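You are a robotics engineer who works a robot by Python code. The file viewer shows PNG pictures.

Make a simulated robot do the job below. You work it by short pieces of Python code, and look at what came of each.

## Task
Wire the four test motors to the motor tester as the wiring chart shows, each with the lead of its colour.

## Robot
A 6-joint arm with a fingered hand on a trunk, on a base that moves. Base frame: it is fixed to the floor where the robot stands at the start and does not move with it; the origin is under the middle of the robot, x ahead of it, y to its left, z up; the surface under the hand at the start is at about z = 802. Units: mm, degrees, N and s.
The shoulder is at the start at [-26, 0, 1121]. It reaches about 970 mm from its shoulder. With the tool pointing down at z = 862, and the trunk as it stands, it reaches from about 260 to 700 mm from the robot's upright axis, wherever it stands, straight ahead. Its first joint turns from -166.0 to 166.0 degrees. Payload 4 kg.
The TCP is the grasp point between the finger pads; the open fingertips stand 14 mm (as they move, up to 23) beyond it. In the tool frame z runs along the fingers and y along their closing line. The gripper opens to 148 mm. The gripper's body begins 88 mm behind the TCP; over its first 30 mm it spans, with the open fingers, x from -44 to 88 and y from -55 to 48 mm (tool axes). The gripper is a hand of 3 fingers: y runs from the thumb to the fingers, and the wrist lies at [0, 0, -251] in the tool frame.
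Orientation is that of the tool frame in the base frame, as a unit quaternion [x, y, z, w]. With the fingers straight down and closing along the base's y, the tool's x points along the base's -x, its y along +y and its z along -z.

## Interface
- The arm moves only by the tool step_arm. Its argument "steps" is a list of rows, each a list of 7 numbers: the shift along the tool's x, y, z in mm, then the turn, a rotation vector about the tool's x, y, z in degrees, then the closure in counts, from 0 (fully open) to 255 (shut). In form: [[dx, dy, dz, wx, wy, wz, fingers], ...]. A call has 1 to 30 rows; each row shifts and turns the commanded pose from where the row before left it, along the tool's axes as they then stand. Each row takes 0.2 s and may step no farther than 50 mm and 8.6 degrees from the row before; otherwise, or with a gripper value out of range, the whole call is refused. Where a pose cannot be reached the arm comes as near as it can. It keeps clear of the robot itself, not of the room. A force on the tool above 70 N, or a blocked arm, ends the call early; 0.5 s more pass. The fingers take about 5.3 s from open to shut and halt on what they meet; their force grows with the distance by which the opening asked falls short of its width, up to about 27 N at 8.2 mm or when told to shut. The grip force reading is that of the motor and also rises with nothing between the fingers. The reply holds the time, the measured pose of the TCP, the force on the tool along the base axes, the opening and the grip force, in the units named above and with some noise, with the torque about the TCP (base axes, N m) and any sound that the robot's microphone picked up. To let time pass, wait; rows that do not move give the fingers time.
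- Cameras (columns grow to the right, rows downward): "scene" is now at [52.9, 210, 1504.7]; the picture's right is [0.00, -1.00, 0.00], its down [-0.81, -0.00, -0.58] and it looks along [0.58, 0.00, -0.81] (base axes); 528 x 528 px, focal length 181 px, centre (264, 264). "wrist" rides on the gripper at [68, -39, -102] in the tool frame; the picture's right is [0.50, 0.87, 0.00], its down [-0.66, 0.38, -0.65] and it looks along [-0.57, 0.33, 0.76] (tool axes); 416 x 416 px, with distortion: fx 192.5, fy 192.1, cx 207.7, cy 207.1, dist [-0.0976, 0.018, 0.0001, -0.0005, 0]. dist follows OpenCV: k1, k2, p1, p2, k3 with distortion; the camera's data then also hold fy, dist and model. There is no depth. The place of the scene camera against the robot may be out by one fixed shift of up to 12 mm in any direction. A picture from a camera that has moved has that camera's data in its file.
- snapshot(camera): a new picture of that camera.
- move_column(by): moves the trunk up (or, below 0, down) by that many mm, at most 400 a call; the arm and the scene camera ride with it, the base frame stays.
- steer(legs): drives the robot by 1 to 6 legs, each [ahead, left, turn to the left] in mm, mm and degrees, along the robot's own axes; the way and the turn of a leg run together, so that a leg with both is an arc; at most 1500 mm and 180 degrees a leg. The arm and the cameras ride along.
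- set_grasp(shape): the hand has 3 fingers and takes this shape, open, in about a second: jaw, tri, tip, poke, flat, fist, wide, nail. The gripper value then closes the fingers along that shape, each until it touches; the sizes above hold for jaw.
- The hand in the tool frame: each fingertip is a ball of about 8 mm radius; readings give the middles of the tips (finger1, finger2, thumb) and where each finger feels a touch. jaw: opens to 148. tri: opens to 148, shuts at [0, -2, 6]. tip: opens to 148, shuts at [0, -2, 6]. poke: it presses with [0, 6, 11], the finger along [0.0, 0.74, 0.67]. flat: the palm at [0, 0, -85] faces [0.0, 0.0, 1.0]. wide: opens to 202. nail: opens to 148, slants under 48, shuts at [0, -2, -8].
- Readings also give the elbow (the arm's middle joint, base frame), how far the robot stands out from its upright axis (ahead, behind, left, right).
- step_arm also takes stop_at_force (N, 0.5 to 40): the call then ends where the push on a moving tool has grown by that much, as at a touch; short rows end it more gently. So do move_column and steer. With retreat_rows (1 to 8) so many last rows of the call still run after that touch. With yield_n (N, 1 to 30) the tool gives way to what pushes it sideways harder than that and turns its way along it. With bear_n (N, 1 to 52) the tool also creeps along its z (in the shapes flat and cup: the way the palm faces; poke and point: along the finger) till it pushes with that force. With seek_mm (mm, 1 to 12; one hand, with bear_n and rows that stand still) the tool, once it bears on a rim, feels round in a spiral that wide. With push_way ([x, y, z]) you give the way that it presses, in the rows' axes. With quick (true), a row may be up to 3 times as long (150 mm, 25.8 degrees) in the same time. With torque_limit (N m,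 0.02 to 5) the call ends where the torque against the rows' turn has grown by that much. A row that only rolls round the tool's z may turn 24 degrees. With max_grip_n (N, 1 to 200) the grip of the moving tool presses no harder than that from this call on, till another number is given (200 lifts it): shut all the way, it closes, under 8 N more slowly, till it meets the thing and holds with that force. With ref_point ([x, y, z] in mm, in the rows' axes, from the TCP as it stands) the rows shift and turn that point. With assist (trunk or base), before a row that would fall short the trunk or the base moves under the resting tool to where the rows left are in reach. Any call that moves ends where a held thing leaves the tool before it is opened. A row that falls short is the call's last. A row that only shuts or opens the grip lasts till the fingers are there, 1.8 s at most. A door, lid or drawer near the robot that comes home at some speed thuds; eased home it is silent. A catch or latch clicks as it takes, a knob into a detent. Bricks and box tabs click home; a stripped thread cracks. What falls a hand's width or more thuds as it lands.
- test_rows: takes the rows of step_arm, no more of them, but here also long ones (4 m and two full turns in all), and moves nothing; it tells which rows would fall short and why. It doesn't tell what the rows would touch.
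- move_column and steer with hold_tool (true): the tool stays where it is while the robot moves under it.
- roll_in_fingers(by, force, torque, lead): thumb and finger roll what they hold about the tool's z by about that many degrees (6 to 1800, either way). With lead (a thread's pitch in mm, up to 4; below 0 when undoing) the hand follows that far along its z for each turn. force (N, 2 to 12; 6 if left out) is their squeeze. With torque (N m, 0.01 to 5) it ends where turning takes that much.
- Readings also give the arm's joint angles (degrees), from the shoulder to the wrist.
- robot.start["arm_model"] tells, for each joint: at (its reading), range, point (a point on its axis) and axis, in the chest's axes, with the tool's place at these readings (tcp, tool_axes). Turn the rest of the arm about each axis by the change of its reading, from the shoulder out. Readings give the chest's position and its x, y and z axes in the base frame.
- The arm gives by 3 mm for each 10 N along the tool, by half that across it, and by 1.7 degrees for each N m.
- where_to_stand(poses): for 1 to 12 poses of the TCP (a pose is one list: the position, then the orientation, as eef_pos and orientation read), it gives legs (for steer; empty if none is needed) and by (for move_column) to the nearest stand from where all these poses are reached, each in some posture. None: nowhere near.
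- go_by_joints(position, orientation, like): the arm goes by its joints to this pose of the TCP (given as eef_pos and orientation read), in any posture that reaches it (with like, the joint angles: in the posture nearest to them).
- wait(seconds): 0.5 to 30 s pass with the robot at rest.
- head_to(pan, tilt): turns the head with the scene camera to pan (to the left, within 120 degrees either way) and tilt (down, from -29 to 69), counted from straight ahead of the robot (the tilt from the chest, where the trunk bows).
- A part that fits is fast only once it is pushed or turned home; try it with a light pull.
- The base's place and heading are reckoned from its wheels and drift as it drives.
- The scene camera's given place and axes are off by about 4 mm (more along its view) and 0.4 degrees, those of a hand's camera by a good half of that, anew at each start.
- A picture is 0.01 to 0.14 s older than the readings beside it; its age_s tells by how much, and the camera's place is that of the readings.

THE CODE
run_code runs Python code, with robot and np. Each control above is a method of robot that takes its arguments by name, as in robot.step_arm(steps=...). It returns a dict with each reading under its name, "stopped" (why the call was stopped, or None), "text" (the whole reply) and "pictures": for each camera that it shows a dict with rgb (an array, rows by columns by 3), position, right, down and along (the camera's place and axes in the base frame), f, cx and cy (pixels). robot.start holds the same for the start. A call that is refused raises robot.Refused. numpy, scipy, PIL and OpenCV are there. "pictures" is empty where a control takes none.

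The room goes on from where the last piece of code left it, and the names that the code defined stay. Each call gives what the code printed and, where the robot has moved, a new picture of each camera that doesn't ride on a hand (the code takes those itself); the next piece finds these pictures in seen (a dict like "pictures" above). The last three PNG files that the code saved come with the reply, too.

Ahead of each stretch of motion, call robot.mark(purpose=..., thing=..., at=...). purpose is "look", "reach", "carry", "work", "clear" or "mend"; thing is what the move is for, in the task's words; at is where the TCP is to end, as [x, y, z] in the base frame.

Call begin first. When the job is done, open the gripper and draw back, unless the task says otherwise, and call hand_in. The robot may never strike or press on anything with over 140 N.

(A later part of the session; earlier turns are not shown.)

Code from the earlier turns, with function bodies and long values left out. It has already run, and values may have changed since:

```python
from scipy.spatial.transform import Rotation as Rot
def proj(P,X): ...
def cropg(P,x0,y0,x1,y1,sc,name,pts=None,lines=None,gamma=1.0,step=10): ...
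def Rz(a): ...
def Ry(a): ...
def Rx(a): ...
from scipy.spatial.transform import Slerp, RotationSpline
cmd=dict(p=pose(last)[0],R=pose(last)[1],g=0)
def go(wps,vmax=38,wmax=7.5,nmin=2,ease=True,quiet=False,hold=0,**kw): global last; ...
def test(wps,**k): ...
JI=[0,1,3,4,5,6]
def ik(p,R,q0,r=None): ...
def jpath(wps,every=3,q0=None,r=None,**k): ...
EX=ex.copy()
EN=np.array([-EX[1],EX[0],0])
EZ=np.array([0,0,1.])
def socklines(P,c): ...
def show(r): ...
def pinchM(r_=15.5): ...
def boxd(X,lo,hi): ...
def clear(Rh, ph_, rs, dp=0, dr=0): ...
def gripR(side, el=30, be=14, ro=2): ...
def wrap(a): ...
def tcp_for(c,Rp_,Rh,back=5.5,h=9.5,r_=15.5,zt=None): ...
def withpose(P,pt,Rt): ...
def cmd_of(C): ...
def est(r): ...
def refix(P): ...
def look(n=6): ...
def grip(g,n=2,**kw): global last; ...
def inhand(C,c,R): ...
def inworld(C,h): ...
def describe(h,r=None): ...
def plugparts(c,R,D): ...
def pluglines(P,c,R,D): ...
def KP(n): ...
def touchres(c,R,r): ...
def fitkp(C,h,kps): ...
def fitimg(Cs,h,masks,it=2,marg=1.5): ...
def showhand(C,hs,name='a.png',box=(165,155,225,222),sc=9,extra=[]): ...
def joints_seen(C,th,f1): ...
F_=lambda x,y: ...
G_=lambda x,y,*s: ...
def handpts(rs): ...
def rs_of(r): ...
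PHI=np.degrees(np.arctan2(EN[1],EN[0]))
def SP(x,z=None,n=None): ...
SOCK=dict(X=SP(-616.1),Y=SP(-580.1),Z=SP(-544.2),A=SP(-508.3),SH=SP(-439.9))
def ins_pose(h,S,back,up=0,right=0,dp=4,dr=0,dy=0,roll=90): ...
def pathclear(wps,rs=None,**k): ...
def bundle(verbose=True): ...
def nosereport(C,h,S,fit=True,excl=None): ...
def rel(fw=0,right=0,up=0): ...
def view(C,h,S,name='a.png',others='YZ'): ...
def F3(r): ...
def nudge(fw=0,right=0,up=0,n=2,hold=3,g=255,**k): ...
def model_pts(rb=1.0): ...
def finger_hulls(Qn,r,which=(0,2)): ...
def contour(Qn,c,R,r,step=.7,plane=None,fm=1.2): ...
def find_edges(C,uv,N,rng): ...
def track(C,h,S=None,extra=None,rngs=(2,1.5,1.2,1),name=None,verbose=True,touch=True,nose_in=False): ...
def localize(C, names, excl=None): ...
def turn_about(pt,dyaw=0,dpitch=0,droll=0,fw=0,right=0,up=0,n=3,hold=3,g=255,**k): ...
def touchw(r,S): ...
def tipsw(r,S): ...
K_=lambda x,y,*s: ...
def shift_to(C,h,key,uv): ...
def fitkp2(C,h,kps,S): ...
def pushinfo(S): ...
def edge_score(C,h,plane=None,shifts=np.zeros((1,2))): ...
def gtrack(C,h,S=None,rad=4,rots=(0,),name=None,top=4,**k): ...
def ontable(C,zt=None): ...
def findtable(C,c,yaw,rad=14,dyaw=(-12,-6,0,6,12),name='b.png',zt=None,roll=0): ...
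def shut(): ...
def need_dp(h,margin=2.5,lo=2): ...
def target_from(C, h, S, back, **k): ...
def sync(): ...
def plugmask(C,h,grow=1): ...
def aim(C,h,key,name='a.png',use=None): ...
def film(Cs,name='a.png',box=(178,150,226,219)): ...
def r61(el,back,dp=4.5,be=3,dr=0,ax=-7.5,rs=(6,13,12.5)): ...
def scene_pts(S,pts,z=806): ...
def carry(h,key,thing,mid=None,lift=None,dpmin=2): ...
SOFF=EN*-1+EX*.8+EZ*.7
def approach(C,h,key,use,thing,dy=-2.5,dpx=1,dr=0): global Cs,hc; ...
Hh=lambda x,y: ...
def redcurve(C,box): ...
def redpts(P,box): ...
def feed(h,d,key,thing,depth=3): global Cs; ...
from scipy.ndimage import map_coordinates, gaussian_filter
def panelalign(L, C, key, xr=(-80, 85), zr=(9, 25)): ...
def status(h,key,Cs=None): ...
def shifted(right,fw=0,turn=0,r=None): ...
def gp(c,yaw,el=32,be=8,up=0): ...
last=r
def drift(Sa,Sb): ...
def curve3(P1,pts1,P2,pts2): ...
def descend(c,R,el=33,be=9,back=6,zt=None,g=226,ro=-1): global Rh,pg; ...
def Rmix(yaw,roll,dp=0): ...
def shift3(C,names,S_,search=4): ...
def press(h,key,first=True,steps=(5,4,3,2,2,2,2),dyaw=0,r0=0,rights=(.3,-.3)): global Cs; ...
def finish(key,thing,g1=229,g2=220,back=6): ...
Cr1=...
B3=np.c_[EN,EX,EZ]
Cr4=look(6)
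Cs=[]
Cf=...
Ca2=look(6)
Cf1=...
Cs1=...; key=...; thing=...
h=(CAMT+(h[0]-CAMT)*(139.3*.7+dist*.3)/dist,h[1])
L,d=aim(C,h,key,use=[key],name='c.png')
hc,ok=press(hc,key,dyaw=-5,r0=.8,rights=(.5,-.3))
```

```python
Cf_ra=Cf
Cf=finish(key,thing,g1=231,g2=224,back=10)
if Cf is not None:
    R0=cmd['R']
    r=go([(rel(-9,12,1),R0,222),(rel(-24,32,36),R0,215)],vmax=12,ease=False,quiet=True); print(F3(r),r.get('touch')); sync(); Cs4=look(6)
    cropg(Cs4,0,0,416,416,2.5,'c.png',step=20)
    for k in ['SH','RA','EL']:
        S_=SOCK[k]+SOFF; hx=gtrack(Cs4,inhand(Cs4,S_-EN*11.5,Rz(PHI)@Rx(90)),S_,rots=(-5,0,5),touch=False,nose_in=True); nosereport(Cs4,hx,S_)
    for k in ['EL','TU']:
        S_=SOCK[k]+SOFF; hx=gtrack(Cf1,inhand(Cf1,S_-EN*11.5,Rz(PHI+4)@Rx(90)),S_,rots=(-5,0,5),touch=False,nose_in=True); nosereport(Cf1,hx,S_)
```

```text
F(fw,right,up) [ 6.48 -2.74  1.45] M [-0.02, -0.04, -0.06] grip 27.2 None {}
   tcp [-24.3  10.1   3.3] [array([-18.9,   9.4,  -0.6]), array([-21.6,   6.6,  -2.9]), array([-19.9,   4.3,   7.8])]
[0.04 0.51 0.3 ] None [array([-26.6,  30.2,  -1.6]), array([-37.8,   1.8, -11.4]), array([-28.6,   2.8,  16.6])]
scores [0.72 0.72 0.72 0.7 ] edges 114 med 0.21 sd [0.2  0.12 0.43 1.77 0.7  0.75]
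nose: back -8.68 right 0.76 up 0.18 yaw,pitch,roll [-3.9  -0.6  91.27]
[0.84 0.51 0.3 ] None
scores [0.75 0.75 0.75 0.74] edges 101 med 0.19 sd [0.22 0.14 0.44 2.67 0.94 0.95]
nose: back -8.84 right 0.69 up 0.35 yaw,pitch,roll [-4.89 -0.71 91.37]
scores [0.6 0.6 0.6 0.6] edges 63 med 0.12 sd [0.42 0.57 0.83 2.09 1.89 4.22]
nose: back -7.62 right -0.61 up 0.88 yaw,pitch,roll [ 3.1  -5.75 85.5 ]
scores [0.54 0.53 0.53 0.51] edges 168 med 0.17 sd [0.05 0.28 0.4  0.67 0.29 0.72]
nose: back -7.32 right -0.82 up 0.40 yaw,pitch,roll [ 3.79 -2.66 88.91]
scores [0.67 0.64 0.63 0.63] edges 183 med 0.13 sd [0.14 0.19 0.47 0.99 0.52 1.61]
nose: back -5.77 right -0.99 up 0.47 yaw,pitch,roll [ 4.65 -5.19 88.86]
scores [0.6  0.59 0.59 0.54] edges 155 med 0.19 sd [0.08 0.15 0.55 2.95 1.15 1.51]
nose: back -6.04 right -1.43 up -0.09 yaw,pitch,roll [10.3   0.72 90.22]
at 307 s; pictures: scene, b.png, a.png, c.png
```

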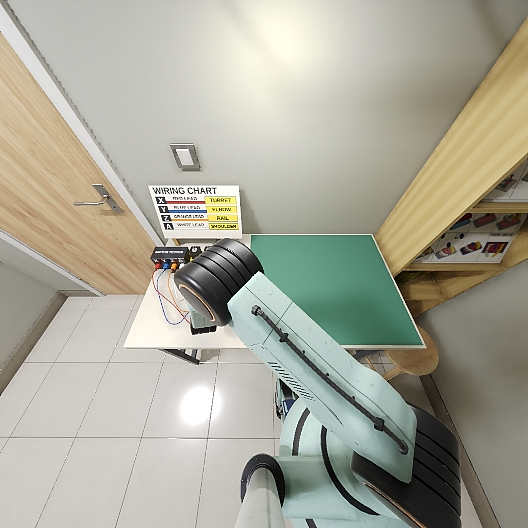

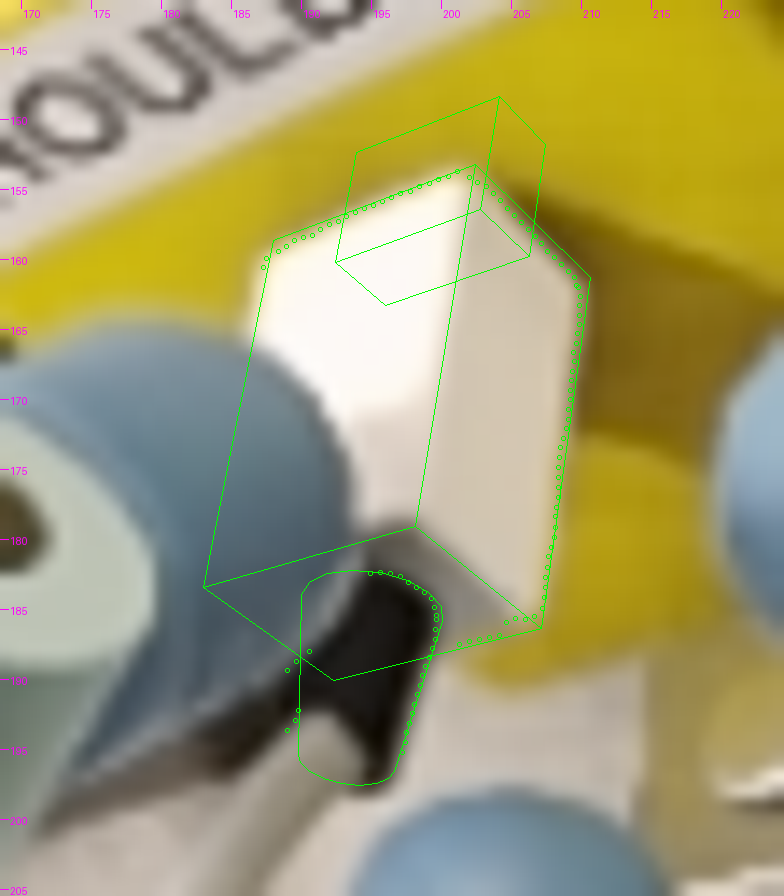

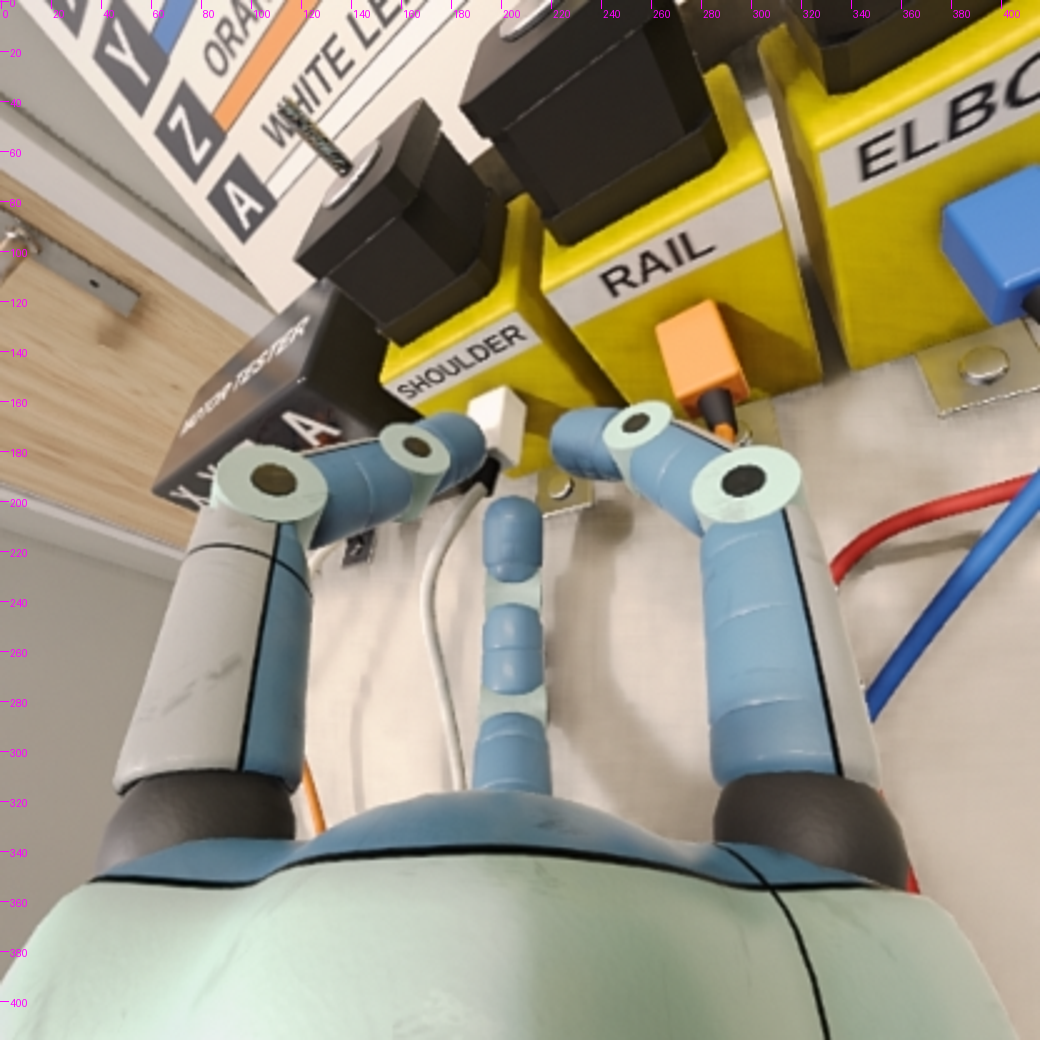

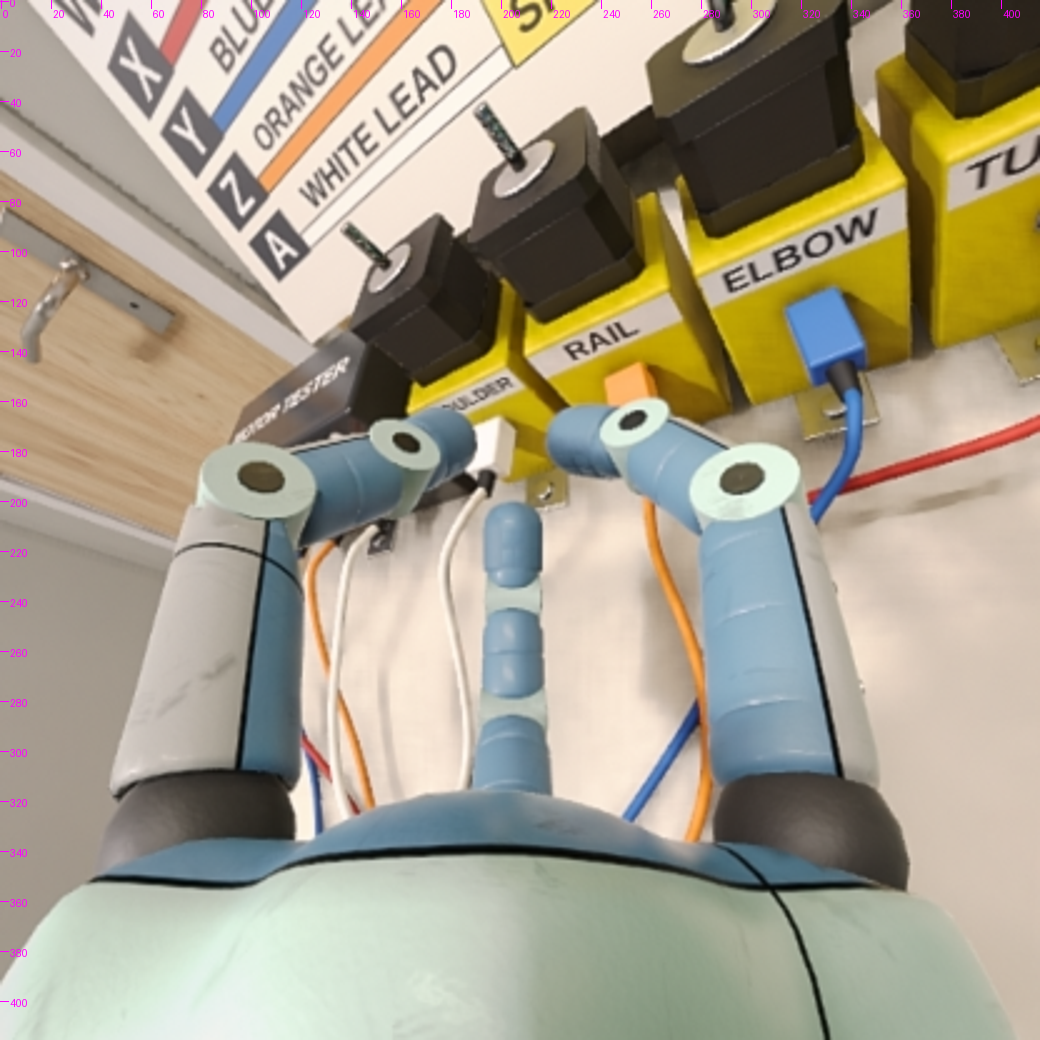

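```python
def labelz(P,k):
    zs=np.arange(6,20,.1); o=[]
    for a in np.arange(-20,20.1,2):
        X=np.array([SOCK[k]+EX*a+EZ*z for z in zs]); u=proj(P,X)
        if u[:,0].max()>413 or u[:,1].max()>161 and 150<u[0,0]<270: continue
        b=map_coordinates(P['rgbf'][...,2],[u[:,1],u[:,0]],order=1); 
        # first rise of the blue channel going up from the yellow face
        i0=np.argmin(np.where(zs<15,b,999)); i=i0+np.argmax(b[i0:]>(b[i0]+185)/2)
        if b[i0]<70 and i>i0: o.append(zs[i])
    xs=np.arange(-34,34,.1); e=[]
    for z in (np.median(o)+1.2,):
        u=proj(P,np.array([SOCK[k]+EX*a+EZ*z for a in xs])); b=map_coordinates(P['rgbf'][...,2],[u[:,1],u[:,0]],order=1); m=b>110; i=len(xs)//2
        l=i-np.argmin(m[:i][::-1]); r_=i+np.argmin(m[i:]); e=(xs[l],xs[r_])
    return np.median(o),np.std(o),e
for nm_,P_,k,y in [('Ca2',Ca2,'RA',-4),('Cs4',Cs4,'EL',4),('Cr4',Cr4,'TU',9),('Cs1',Cs1,'RA',-4),('Cr1',Cr1,'EL',-5),('Cf_ra',Cf_ra,'EL',3),('Cf',Cf,'RA',3),('Cf',Cf,'SH',-4),('Cf1',Cf1,'EL',4),('Cf1',Cf1,'TU',9)]:
    z,sd,e=labelz(P_,k); Q_=withpose(P_,P_['pt']-EZ*(z-12.5),P_['Rt']); S_=SOCK[k]+SOFF
    hx=gtrack(Q_,inhand(Q_,S_-EN*11.5,Rz(PHI+y)@Rx(90)),S_,rots=(-4,0,4),touch=False,nose_in=True,verbose=False); print(nm_,k,'label %.2f %.2f'%(z,sd),np.round(e,1),end=' '); nosereport(Q_,hx,S_)
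cropg(Cf1,60,20,190,100,8,'a.png'); cropg(Cf,365,55,416,135,12,'b.png',lines=socklines(Cf,SOCK['EL']))
```

```text
Traceback (most recent call last):
  File "code151", line 17, in <module>
    hx=gtrack(Q_,inhand(Q_,S_-EN*11.5,Rz(PHI+y)@Rx(90)),S_,rots=(-4,0,4),touch=False,nose_in=True,verbose=False); print(nm_,k,'label %.2f %.2f'%(z,sd),np.round(e,1),end=' '); nosereport(Q_,hx,S_)
  File "code58", line 18, in gtrack
    h_=track(C,h_,S,rngs=(1.5,1.2,1),verbose=False,**k); res.append((edge_score(C,h_,plane)[0],h_))
TypeError: track() got multiple values for keyword argument 'verbose'
at 307 s; pictures: none, as the robot has not moved
```

```python
for nm_,P_,k,y in [('Ca2',Ca2,'RA',-4),('Cs4',Cs4,'EL',4),('Cr4',Cr4,'TU',9),('Cs1',Cs1,'RA',-4),('Cr1',Cr1,'EL',-5),('Cf_ra',Cf_ra,'EL',3),('Cf',Cf,'RA',3),('Cf',Cf,'SH',-4),('Cf1',Cf1,'EL',4),('Cf1',Cf1,'TU',9)]:
    try:
        z,sd,e=labelz(P_,k); Q_=withpose(P_,P_['pt']-EZ*(z-12.5),P_['Rt']); S_=SOCK[k]+SOFF
        hx=gtrack(Q_,inhand(Q_,S_-EN*11.5,Rz(PHI+y)@Rx(90)),S_,rots=(-4,0,4),touch=False,nose_in=True); print('   ',nm_,k,'label %.2f %.2f'%(z,sd),np.round(e,1),end=' '); nosereport(Q_,hx,S_)
    except Exception as ex: print(nm_,k,ex)
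cropg(Cf1,60,20,190,100,8,'a.png'); cropg(Cf,365,55,416,135,12,'b.png',lines=socklines(Cf,SOCK['EL']))
```

```text
scores [0.74 0.74 0.74 0.73] edges 194 med 0.20 sd [0.07 0.26 0.34 0.92 0.28 0.57]
    Ca2 RA label 13.60 0.09 [-26.3  26.2] nose: back -6.93 right -0.62 up 0.37 yaw,pitch,roll [-1.08  2.25 88.  ]
scores [0.58 0.55 0.55 0.55] edges 185 med 0.19 sd [0.05 0.3  0.41 0.66 0.26 1.18]
    Cs4 EL label 14.30 0.07 [-26.3  26.2] nose: back -6.09 right -0.98 up 1.22 yaw,pitch,roll [ 4.32 -9.38 88.57]
scores [0.44 0.44 0.44 0.44] edges 171 med 0.27 sd [0.07 0.3  0.41 1.21 0.38 0.94]
    Cr4 TU label 15.20 0.08 [-25.9  26.5] nose: back -6.19 right -0.90 up 0.25 yaw,pitch,roll [ 8.41 -1.01 87.46]
scores [0.65 0.65 0.65 0.65] edges 202 med 0.21 sd [0.06 0.26 0.36 0.88 0.28 0.54]
    Cs1 RA label 14.30 0.06 [-26.4  25.6] nose: back -6.93 right -0.41 up 0.42 yaw,pitch,roll [-1.54  2.36 87.07]
scores [0.55 0.55 0.55 0.55] edges 186 med 0.21 sd [0.07 0.25 0.36 0.92 0.32 0.63]
    Cr1 EL label 13.60 0.05 [-26.3  25.8] nose: back -6.69 right -0.11 up 0.40 yaw,pitch,roll [-4.    1.1  88.59]
numpy/_core/fromnumeric.py:3860: RuntimeWarning: Mean of empty slice.
  return _methods._mean(a, axis=axis, dtype=dtype,
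numpy/_core/_methods.py:144: RuntimeWarning: invalid value encountered in scalar divide
  ret = ret.dtype.type(ret / rcount)
numpy/_core/_methods.py:222: RuntimeWarning: Degrees of freedom <= 0 for slice
  ret = _var(a, axis=axis, dtype=dtype, out=out, ddof=ddof,
numpy/_core/_methods.py:180: RuntimeWarning: invalid value encountered in divide
  arrmean = um.true_divide(arrmean, div, out=arrmean,
numpy/_core/_methods.py:214: RuntimeWarning: invalid value encountered in scalar divide
  ret = ret.dtype.type(ret / rcount)
Cf_ra EL matmul: Input operand 1 has a mismatch in its core dimension 0, with gufunc signature (n?,k),(k,m?)->(n?,m?) (size 3 is different from 0)
scores [0.68 0.68 0.68 0.64] edges 202 med 0.10 sd [0.06 0.19 0.38 0.53 0.19 0.54]
    Cf RA label 13.90 0.05 [-25.9  26.5] nose: back -4.92 right -0.61 up 0.52 yaw,pitch,roll [ 6.89 -2.18 88.71]
scores [0.74 0.74 0.74 0.74] edges 118 med 0.20 sd [0.21 0.12 0.43 1.52 0.65 0.69]
    Cf SH label 13.70 0.05 [-26.2  26. ] nose: back -7.87 right 1.02 up -0.23 yaw,pitch,roll [-2.83 -0.28 90.89]
scores [0.67 0.64 0.64 0.64] edges 180 med 0.19 sd [0.14 0.2  0.49 1.02 0.57 1.73]
    Cf1 EL label 12.10 0.10 [-25.1  27. ] nose: back -5.96 right -0.92 up 0.56 yaw,pitch,roll [ 4.72 -5.25 89.16]
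scores [0.6 0.6 0.6 0.6] edges 155 med 0.19 sd [0.08 0.15 0.55 2.98 1.15 1.51]
    Cf1 TU label 12.40 0.15 [-24.6   0. ] nose: back -6.07 right -1.41 up -0.05 yaw,pitch,roll [10.34  0.72 90.16]
at 307 s; pictures: a.png, b.png
```

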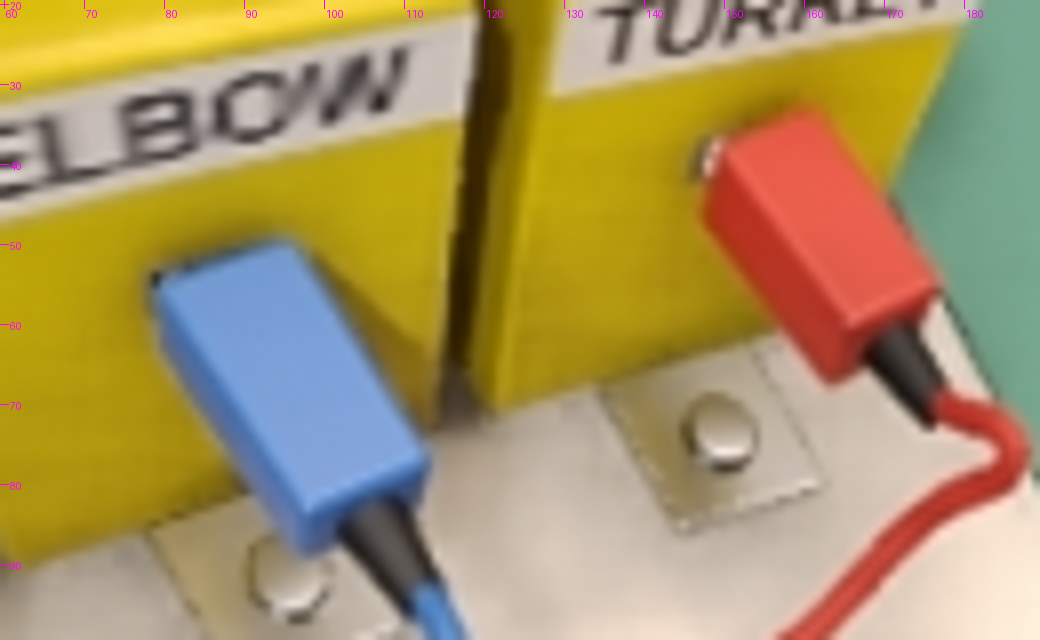

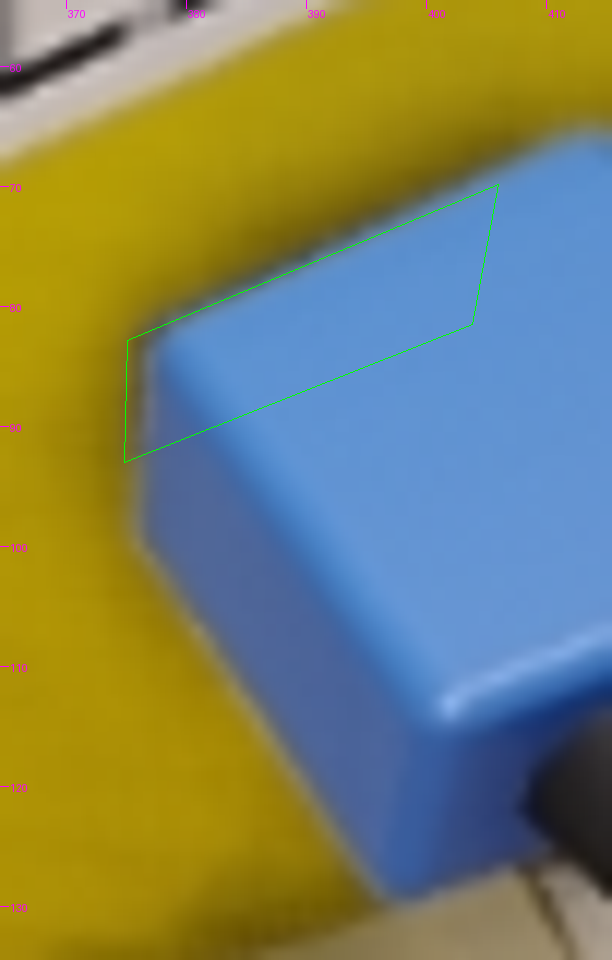

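```python
def toppose(k,back=18.5,right=0,up=-1,el=14):
    Rh_=Rz(PHI)@gripR(1,el,0,0); m=SOCK[k]-EN*back+EX*right+EZ*up
    return m-Rh_@pinchM(16),Rh_
pt_,Rt_=toppose('RA',right=1.5); H,rad,nm=handpts([20]*3); X=(H@Rt_.T+pt_-SOCK['RA'])@B3
for n_ in ['f10','f11','f20','f21','th0','th1','cam','wrist']: print(n_,X[nm==n_][[0,-1]].round(0).tolist())
print('front',(X[:,0]+rad)[nm!='wrist'].max(),'low',(X[:,2]-rad).min()+40)
R0=cmd['R']; sl=Slerp([0,1],Rot.from_matrix([R0,Rt_]))
wps=[(cmd['p']*.5+(pt_-EN*16+EZ*36)*.5+EZ*10,sl(.55).as_matrix(),214),(pt_-EN*14+EZ*32,sl(.97).as_matrix(),214),(pt_-EN*6+EZ*17,Rt_,214)]
pathclear(wps,rs=[20]*3,vmax=12); jpath(wps,vmax=12); test(wps+[(pt_,Rt_,214)],vmax=12)
for k in ['EL','TU']: q,e=ik(*toppose(k),[-55,45,0,110,70,-50,70]); print(k,q[JI].round(0),round(e,1))
```

```text
f10 [[-12.0, 2.0, 28.0], [-26.0, 2.0, 46.0]]
f11 [[-26.0, 2.0, 46.0], [-52.0, 2.0, 65.0]]
f20 [[-20.0, 20.0, -3.0], [-39.0, 33.0, -6.0]]
f21 [[-39.0, 33.0, -6.0], [-69.0, 43.0, -5.0]]
th0 [[-19.0, -17.0, -4.0], [-42.0, -25.0, -3.0]]
th1 [[-42.0, -25.0, -3.0], [-70.0, -42.0, -6.0]]
cam [[-121.0, -75.0, 78.0], [-121.0, -75.0, 78.0]]
wrist [[-267.0, 2.0, 69.0], [-267.0, 2.0, 69.0]]
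front -3.872800609885008 low 25.511163657552583
table [44. 45. 46. 47. 48. 49. 51. 52. 54. 55. 56. 57. 56. 48. 43.]
boxes [42. 42. 42. 42. 42. 40. 38. 36. 34. 32. 30. 27. 24. 19. 16.]
0 [593. 478. 880.] [-54.  56. 105.  42. -67. 143.] 0.0
3 [597. 475. 888.] [-55.  54. 104.  47. -64. 121.] 0.0
6 [603. 471. 893.] [-56.  54. 101.  54. -63.  92.] 0.0
9 [610. 466. 892.] [-57.  56.  98.  60. -66.  64.] 0.0
12 [619. 462. 882.] [-57.  60.  94.  62. -70.  39.] 0.0
14 [627. 463. 868.] [-56.  62.  91.  61. -70.  37.] 0.0
16 every row is in reach
fingertips at the last pose, as now bent (base frame): [[644.0, 466.0, 870.0], [639.0, 448.0, 841.0], [635.0, 482.0, 841.0]]
EL [-51.  61. 100.  55. -72.  45.] 0.0
TU [-46.  59. 109.  48. -76.  51.] 0.0
at 307 s; pictures: scene
```

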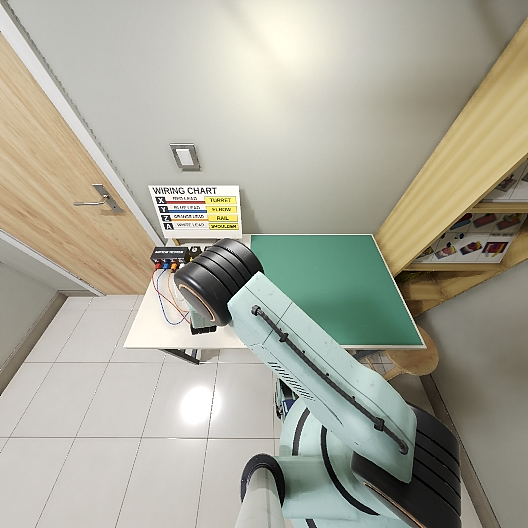

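```python
key='RA'; thing='orange plug in the RAIL motor'
robot.mark(purpose='mend',thing=thing,at=pt_.tolist())
r=go(wps,vmax=12,hold=1); sync()
C=look(6); S_=SOCK[key]+SOFF
hx=gtrack(C,inhand(C,S_-EN*12.5,Rz(PHI+4)@Rx(90)),S_,rots=(-4,0,4),touch=False,nose_in=True,name='b.png'); nosereport(C,hx,S_); cx,Rx_=inworld(C,hx); print(((cx-Rx_[:,0]*6-SOCK[key])@B3).round(1))
cropg(C,0,0,416,416,2.5,'a.png',step=20)
```

```text
{'stopped': None, 'time_s': 310.1, 'eef_pos': [627.6, 462.7, 869.0], 'force': [-0.4, -0.2, -1.1], 'moment': [-0.02, 0.01, 0.02], 'finger_gap': 23.4, 'finger_force': 0.1, 'fingertips': [[17.5, 9.7, 6.2], [-17.3, 9.5, 6.2], [-0.6, -20.1, 5.7]]}
err [0.55 0.1  1.22] [-0.27  0.15  0.03]
scores [0.64 0.61 0.6  0.6 ] edges 92 med 0.16 sd [0.33 0.14 0.72 4.68 1.07 1.65]
nose: back -6.58 right -0.84 up 0.55 yaw,pitch,roll [ 5.82 -5.36 81.79]
[-19.7   2.5  -1.1]
at 310 s; pictures: scene, b.png, a.png
```

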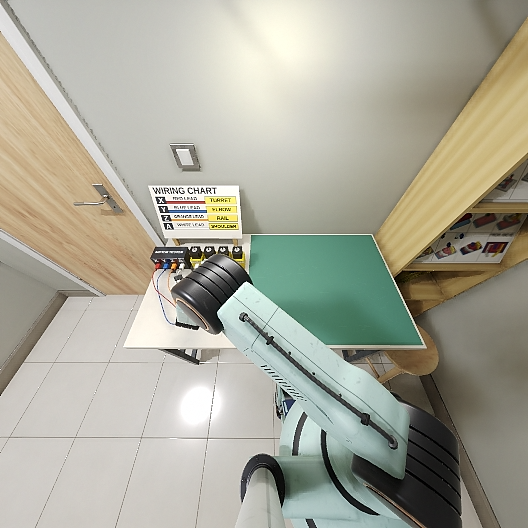

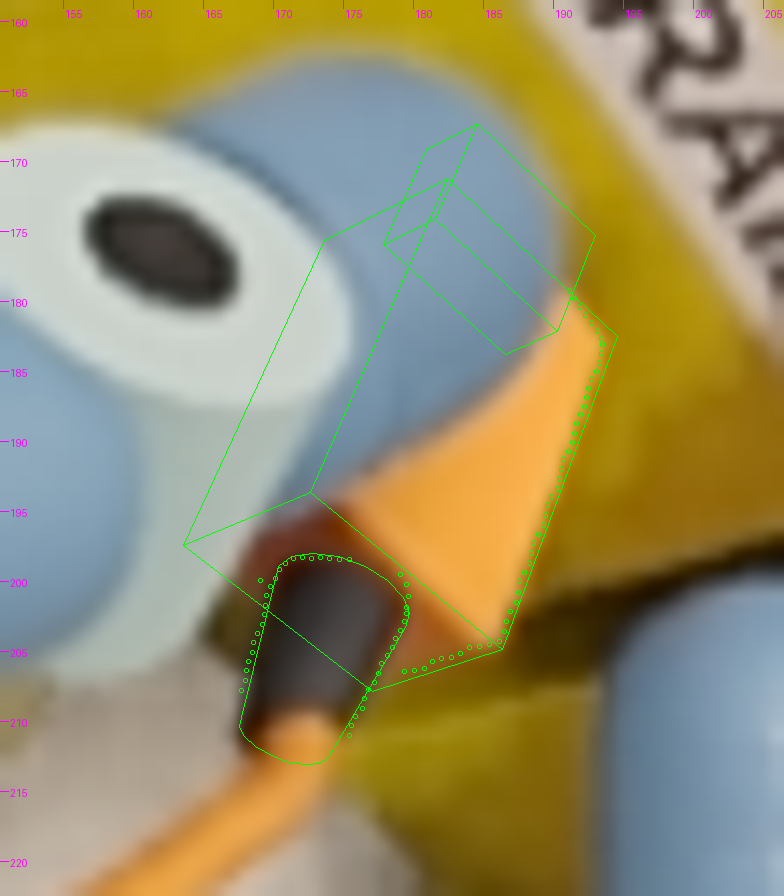

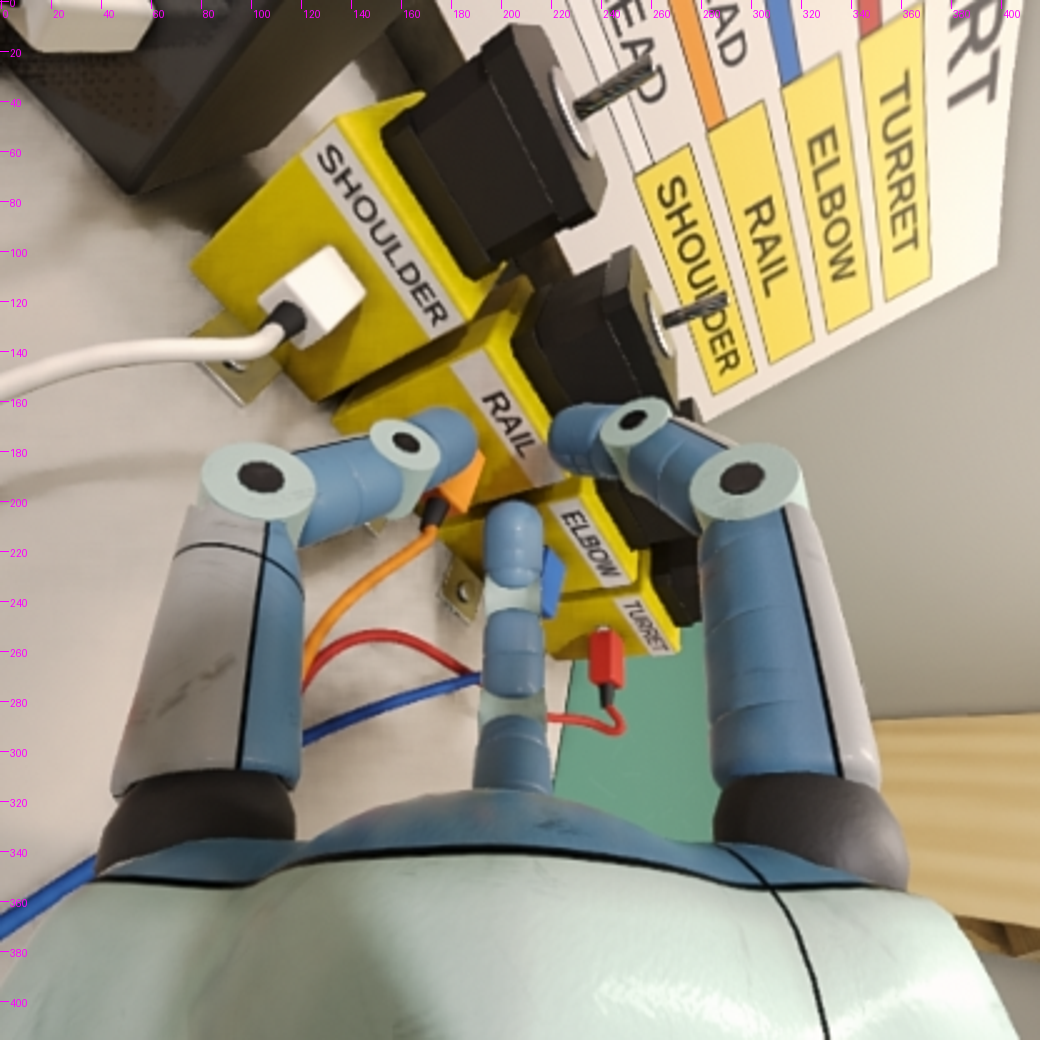

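```python
pt_,Rt_=toppose(key,back=19.5,right=2.2,up=-1.8)
r=go([(pt_-EN*2+EZ*8,Rt_,214),(pt_,Rt_,216)],vmax=4,quiet=True,hold=1); print(F3(r),r['moment'],r.get('touch'),tipsw(r,SOCK[key]))
C=look(4); h0=gtrack(C,inhand(C,cx,Rx_),S_,rots=(-4,0,4),touch=False,nose_in=True); nosereport(C,h0,S_); describe(h0); Cs=[(C,h0)]
if np.linalg.norm(F3(r))<4:
    r=grip(255,3,max_grip_n=15); print(F3(r)); C=look(4); hc=gtrack(C,inhand(C,cx,Rx_),S_,rots=(-4,0,4),touch=False,nose_in=True,name='b.png'); nosereport(C,hc,S_); describe(hc); Cs.append((C,hc)); pushinfo(SOCK[key])
film(Cs); cropg(C,0,0,416,416,2.5,'c.png',step=20)
```

```text
[ 0.4   0.05 -0.6 ] [0.01, 0.02, -0.05] None [array([-13. ,   1.9,  25.1]), array([-20.3,  19.1,  -4.2]), array([-20.8, -14.9,  -4.4])]
scores [0.6  0.6  0.6  0.52] edges 150 med 0.20 sd [0.22 0.12 0.38 1.36 0.57 0.66]
nose: back -7.00 right -1.63 up 0.77 yaw,pitch,roll [ 7.49 -7.78 88.97]
tips in plug frame [array([ 3.69, 26.03,  0.73]), array([-9.65, -2.08, 16.33]), array([ -5.78,  -2.19, -17.44])]
touch in plug frame []
el -7.0 beta 21.9 pinch line [ 0.13  0.   -0.99]
{'stopped': None, 'time_s': 313.7, 'eef_pos': [633.6, 463.8, 850.3], 'force': [2.5, 2.1, 2.3], 'moment': [0.04, -0.04, 0.02], 'finger_gap': 9.4, 'finger_force': 14.8, 'fingertips': [[1.8, 0.9, 4.7], [-11.3, 8.2, 5.5], [-0.2, -13.9, 4.4]]}
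{'mean force': [0.41, 0.32, 0.94], 'touch': [[-1.7, -1.6, 7.1], [-10.5, 4.7, 5.1], [-2.2, -10.1, 5.8]]}
[ 0.45 -0.27  0.94]
scores [0.44 0.44 0.44 0.36] edges 80 med 0.22 sd [0.24 0.2  0.49 3.05 0.82 1.25]
nose: back -7.23 right -1.24 up 1.38 yaw,pitch,roll [  7.64 -12.24  84.36]
tips in plug frame [array([-3.6 , 11.48,  0.11]), array([-7.93,  3.34, 11.97]), array([ -6.31,   4.32, -12.72])]
touch in plug frame [array([-3.28,  6.62, -0.62]), array([-8.3 ,  2.83,  8.41]), array([-5.55,  3.53, -8.33])]
el -4.9 beta 26.7 pinch line [ 0.13  0.07 -0.99]
   tcp [-23.7   2.    7.5] [array([-17.4,   1.4,   3.6]), array([-20.4,  11.3,  -0.3]), array([-19.8,  -5.7,  -0.6])]
at 314 s; pictures: scene, b.png, a.png, c.png
```

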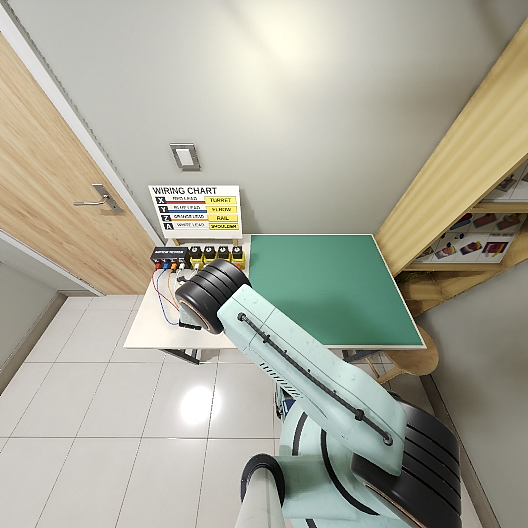

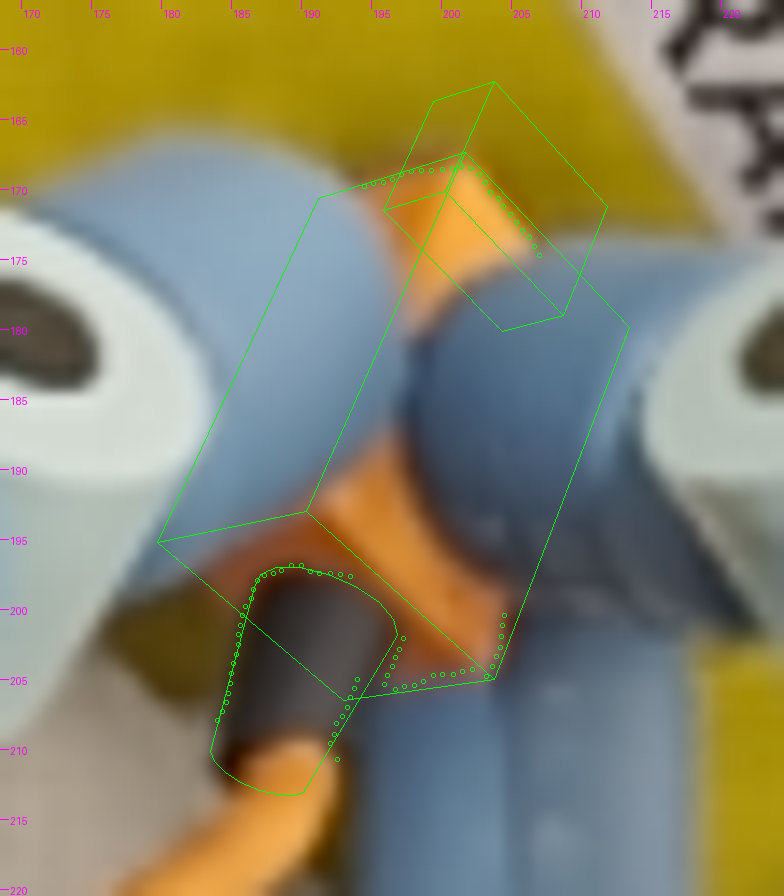

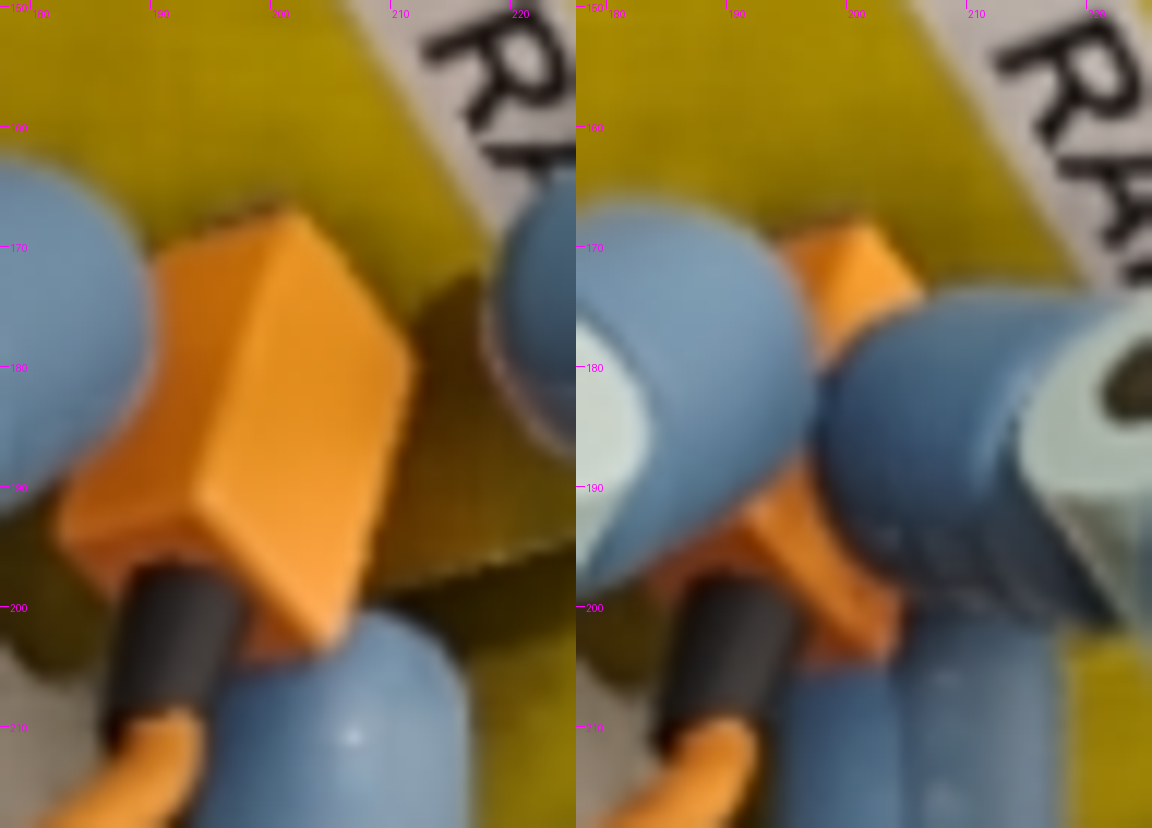

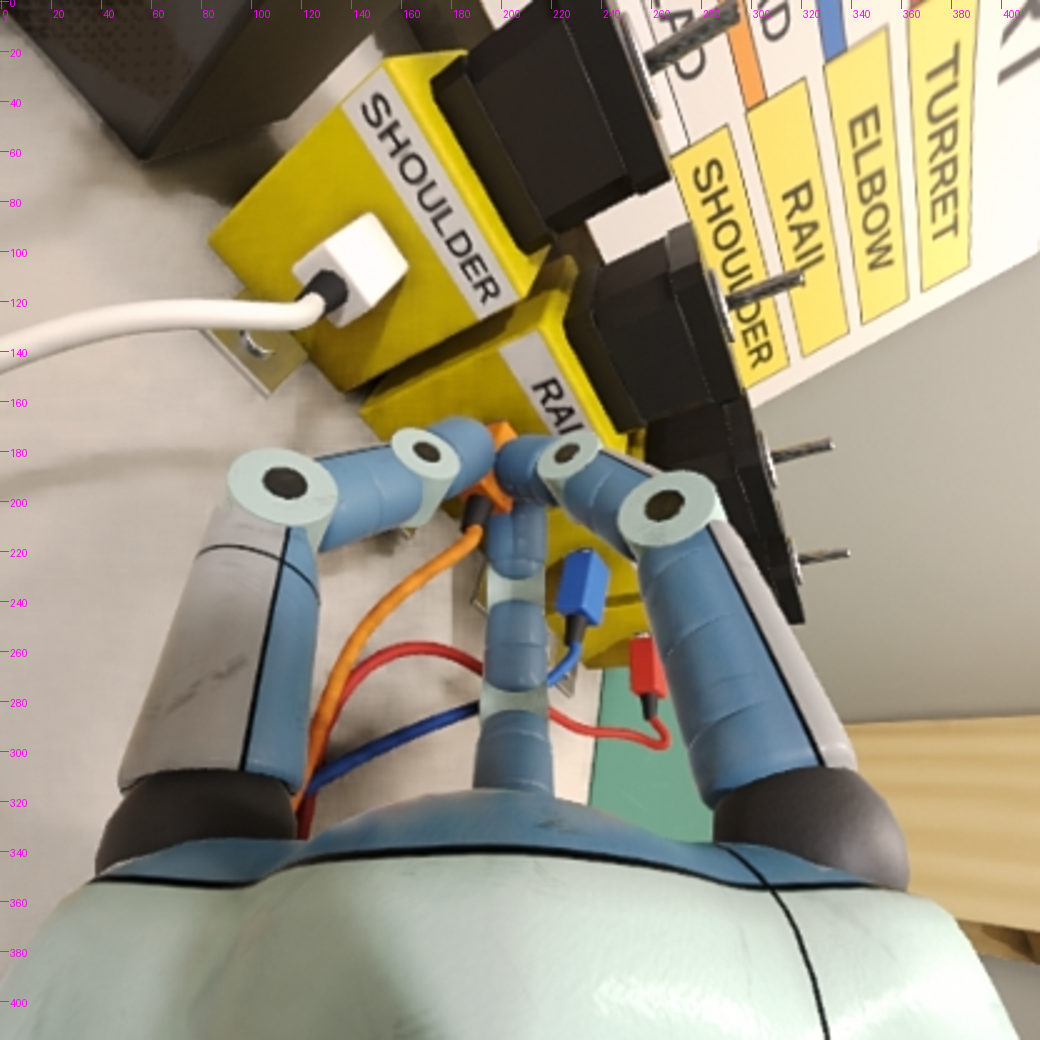

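```python
r=nudge(6,-2.3,2.8,n=5,hold=3); C=look(4); hc=gtrack(C,inhand(C,S_-EN*11.7,Rz(PHI+1)@Ry(-2)@Rx(90)),S_,rots=(-4,0,4),touch=False,nose_in=True,name='b.png'); nosereport(C,hc,S_); describe(hc); Cs.append((C,hc)); pushinfo(SOCK[key]); film(Cs)
```

```text
F(fw,right,up) [-6.99  2.2   0.9 ] M [-0.06, 0.07, -0.07] grip 14.8 None {}
scores [0.53 0.53 0.52 0.52] edges 83 med 0.20 sd [0.24 0.2  0.48 2.95 0.77 1.  ]
nose: back -7.93 right -0.24 up 0.80 yaw,pitch,roll [ 0.53 -5.26 85.56]
tips in plug frame [array([-2.98, 11.49,  0.21]), array([-4.72,  3.24, 11.88]), array([ -5.95,   4.12, -12.83])]
touch in plug frame [array([-3.14,  6.49, -0.29]), array([-5.9 ,  2.78,  7.18]), array([-6.12,  3.71, -7.74])]
el 0.8 beta 19.2 pinch line [ 0.01  0.08 -1.  ]
   tcp [-21.4  -0.4  10.3] [array([-16.2,  -0. ,   5.8]), array([-18.6,   7.7,   2.5]), array([-18.9,  -7.2,   2.2])]
at 315 s; pictures: scene, b.png, a.png
```

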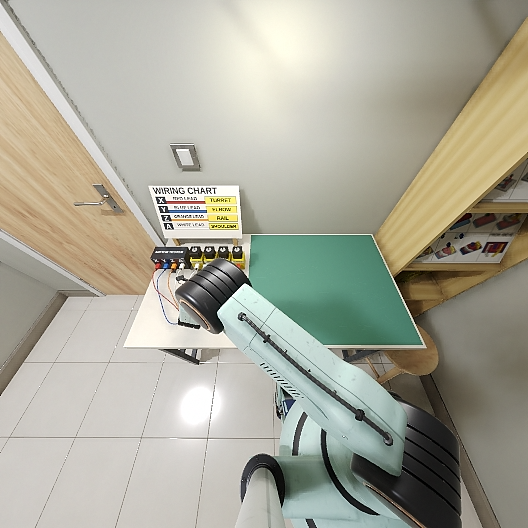

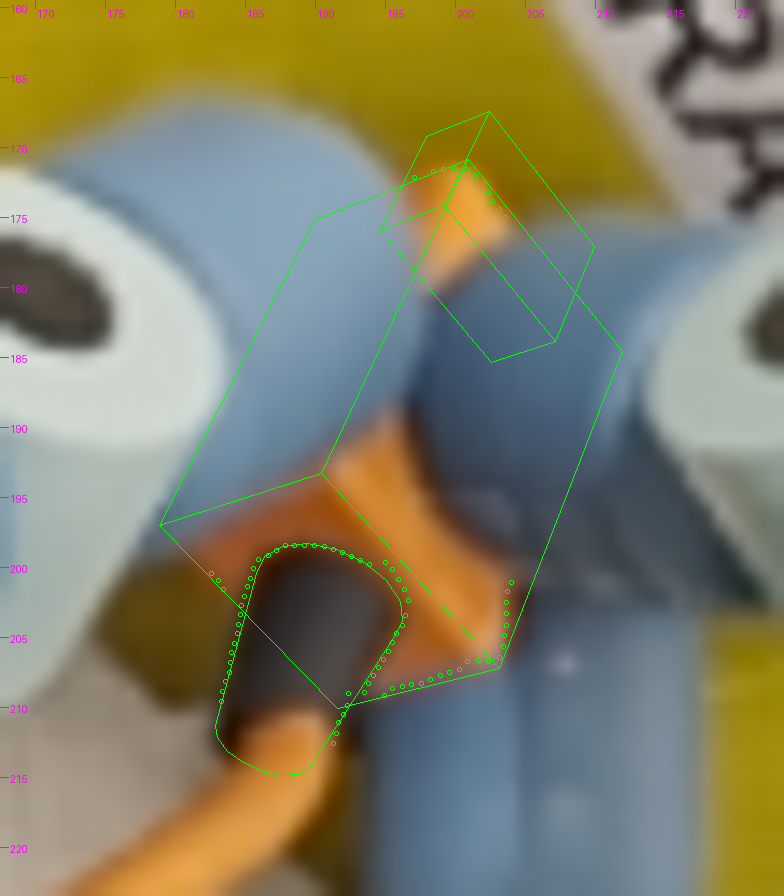

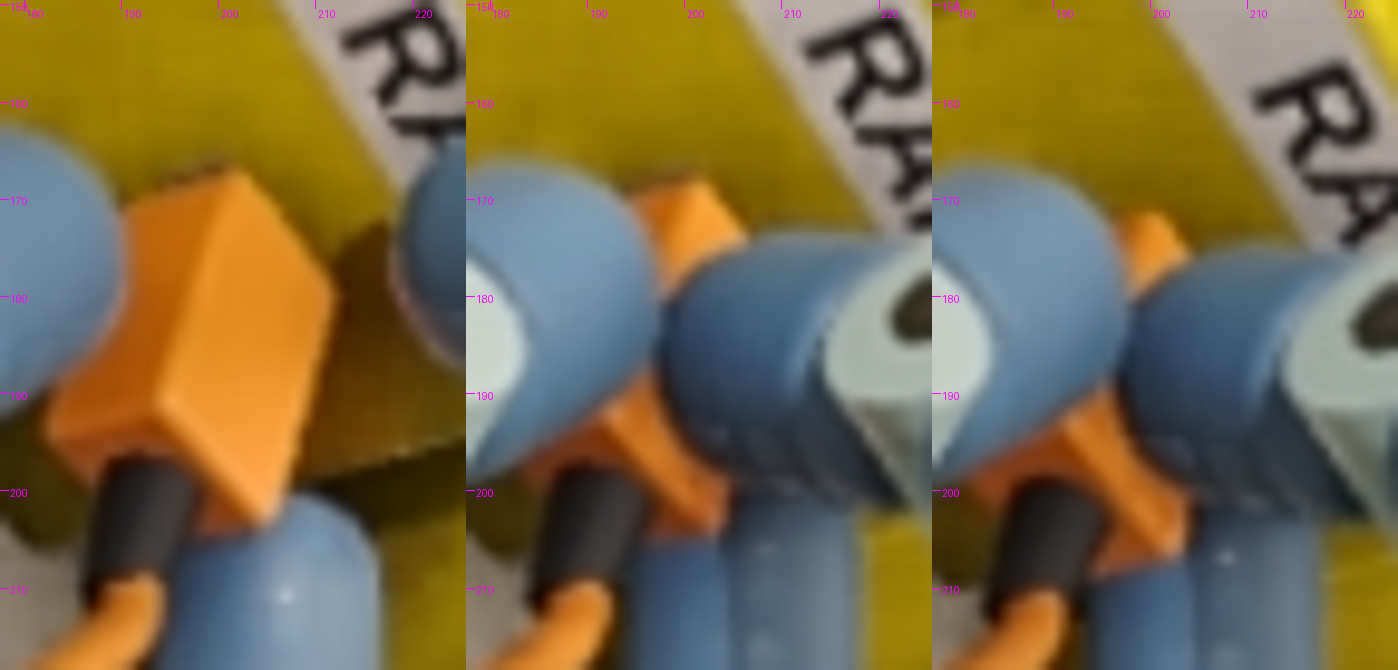

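```python
def topfit(key,name=None,y=0,p=-2):
    S_=SOCK[key]+SOFF; C=look(4); hc=gtrack(C,inhand(C,S_-EN*11.7,Rz(PHI+y)@Ry(p)@Rx(90)),S_,rots=(-4,0,4),touch=False,nose_in=True,name=name); nosereport(C,hc,S_); Cs.append((C,hc)); return C,hc
r=nudge(5.5,.3,.7,n=4,hold=3); C,hc=topfit(key); pushinfo(SOCK[key])
def toprelease(key,thing):
    dd=est(last)[0]-cmd['p']; f=F3(last)
    robot.mark(purpose='clear',thing=thing,at=rel(-20,10,35).tolist())
    r=go([(rel(f[0]*.5),cmd['R'],255)],nmin=3,ease=False,quiet=True); print(F3(r))
    r=go([(rel(-.5),cmd['R'],214)],nmin=1,hold=2,quiet=True); print(F3(r),r.get('touch'),r['finger_gap'])
    r=go([(rel(-3,0,4),cmd['R'],214)],nmin=2,ease=False,quiet=True); print(F3(r),r.get('touch')); sync()
    return topfit(key,'b.png')
C,hc=toprelease(key,thing); film([Cs[0],Cs[-2],Cs[-1]]); cropg(C,0,0,416,416,2.5,'c.png',step=20)
```

```text
F(fw,right,up) [-12.76   1.26   1.27] M [-0.03, 0.06, -0.03] grip 15.0 None {}
scores [0.58 0.58 0.58 0.57] edges 83 med 0.18 sd [0.24 0.19 0.45 2.59 0.8  0.91]
nose: back -8.67 right -0.20 up 0.42 yaw,pitch,roll [ 0.47 -2.32 89.71]
   tcp [-18.9  -0.   11.4] [array([-15.3,   0.7,   5.5]), array([-16.7,   8.8,   4.3]), array([-15.6,  -7.7,   4. ])]
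[-2.48  0.5   1.2 ]
[-0.02 -0.51 -0.05] None 24.4
[-0.31  0.06 -0.2 ] None
scores [0.73 0.73 0.73 0.73] edges 132 med 0.10 sd [0.24 0.13 0.38 1.36 0.52 0.55]
nose: back -7.96 right -0.43 up 0.37 yaw,pitch,roll [ 0.49 -2.67 87.71]
at 320 s; pictures: scene, b.png, a.png, c.png
```

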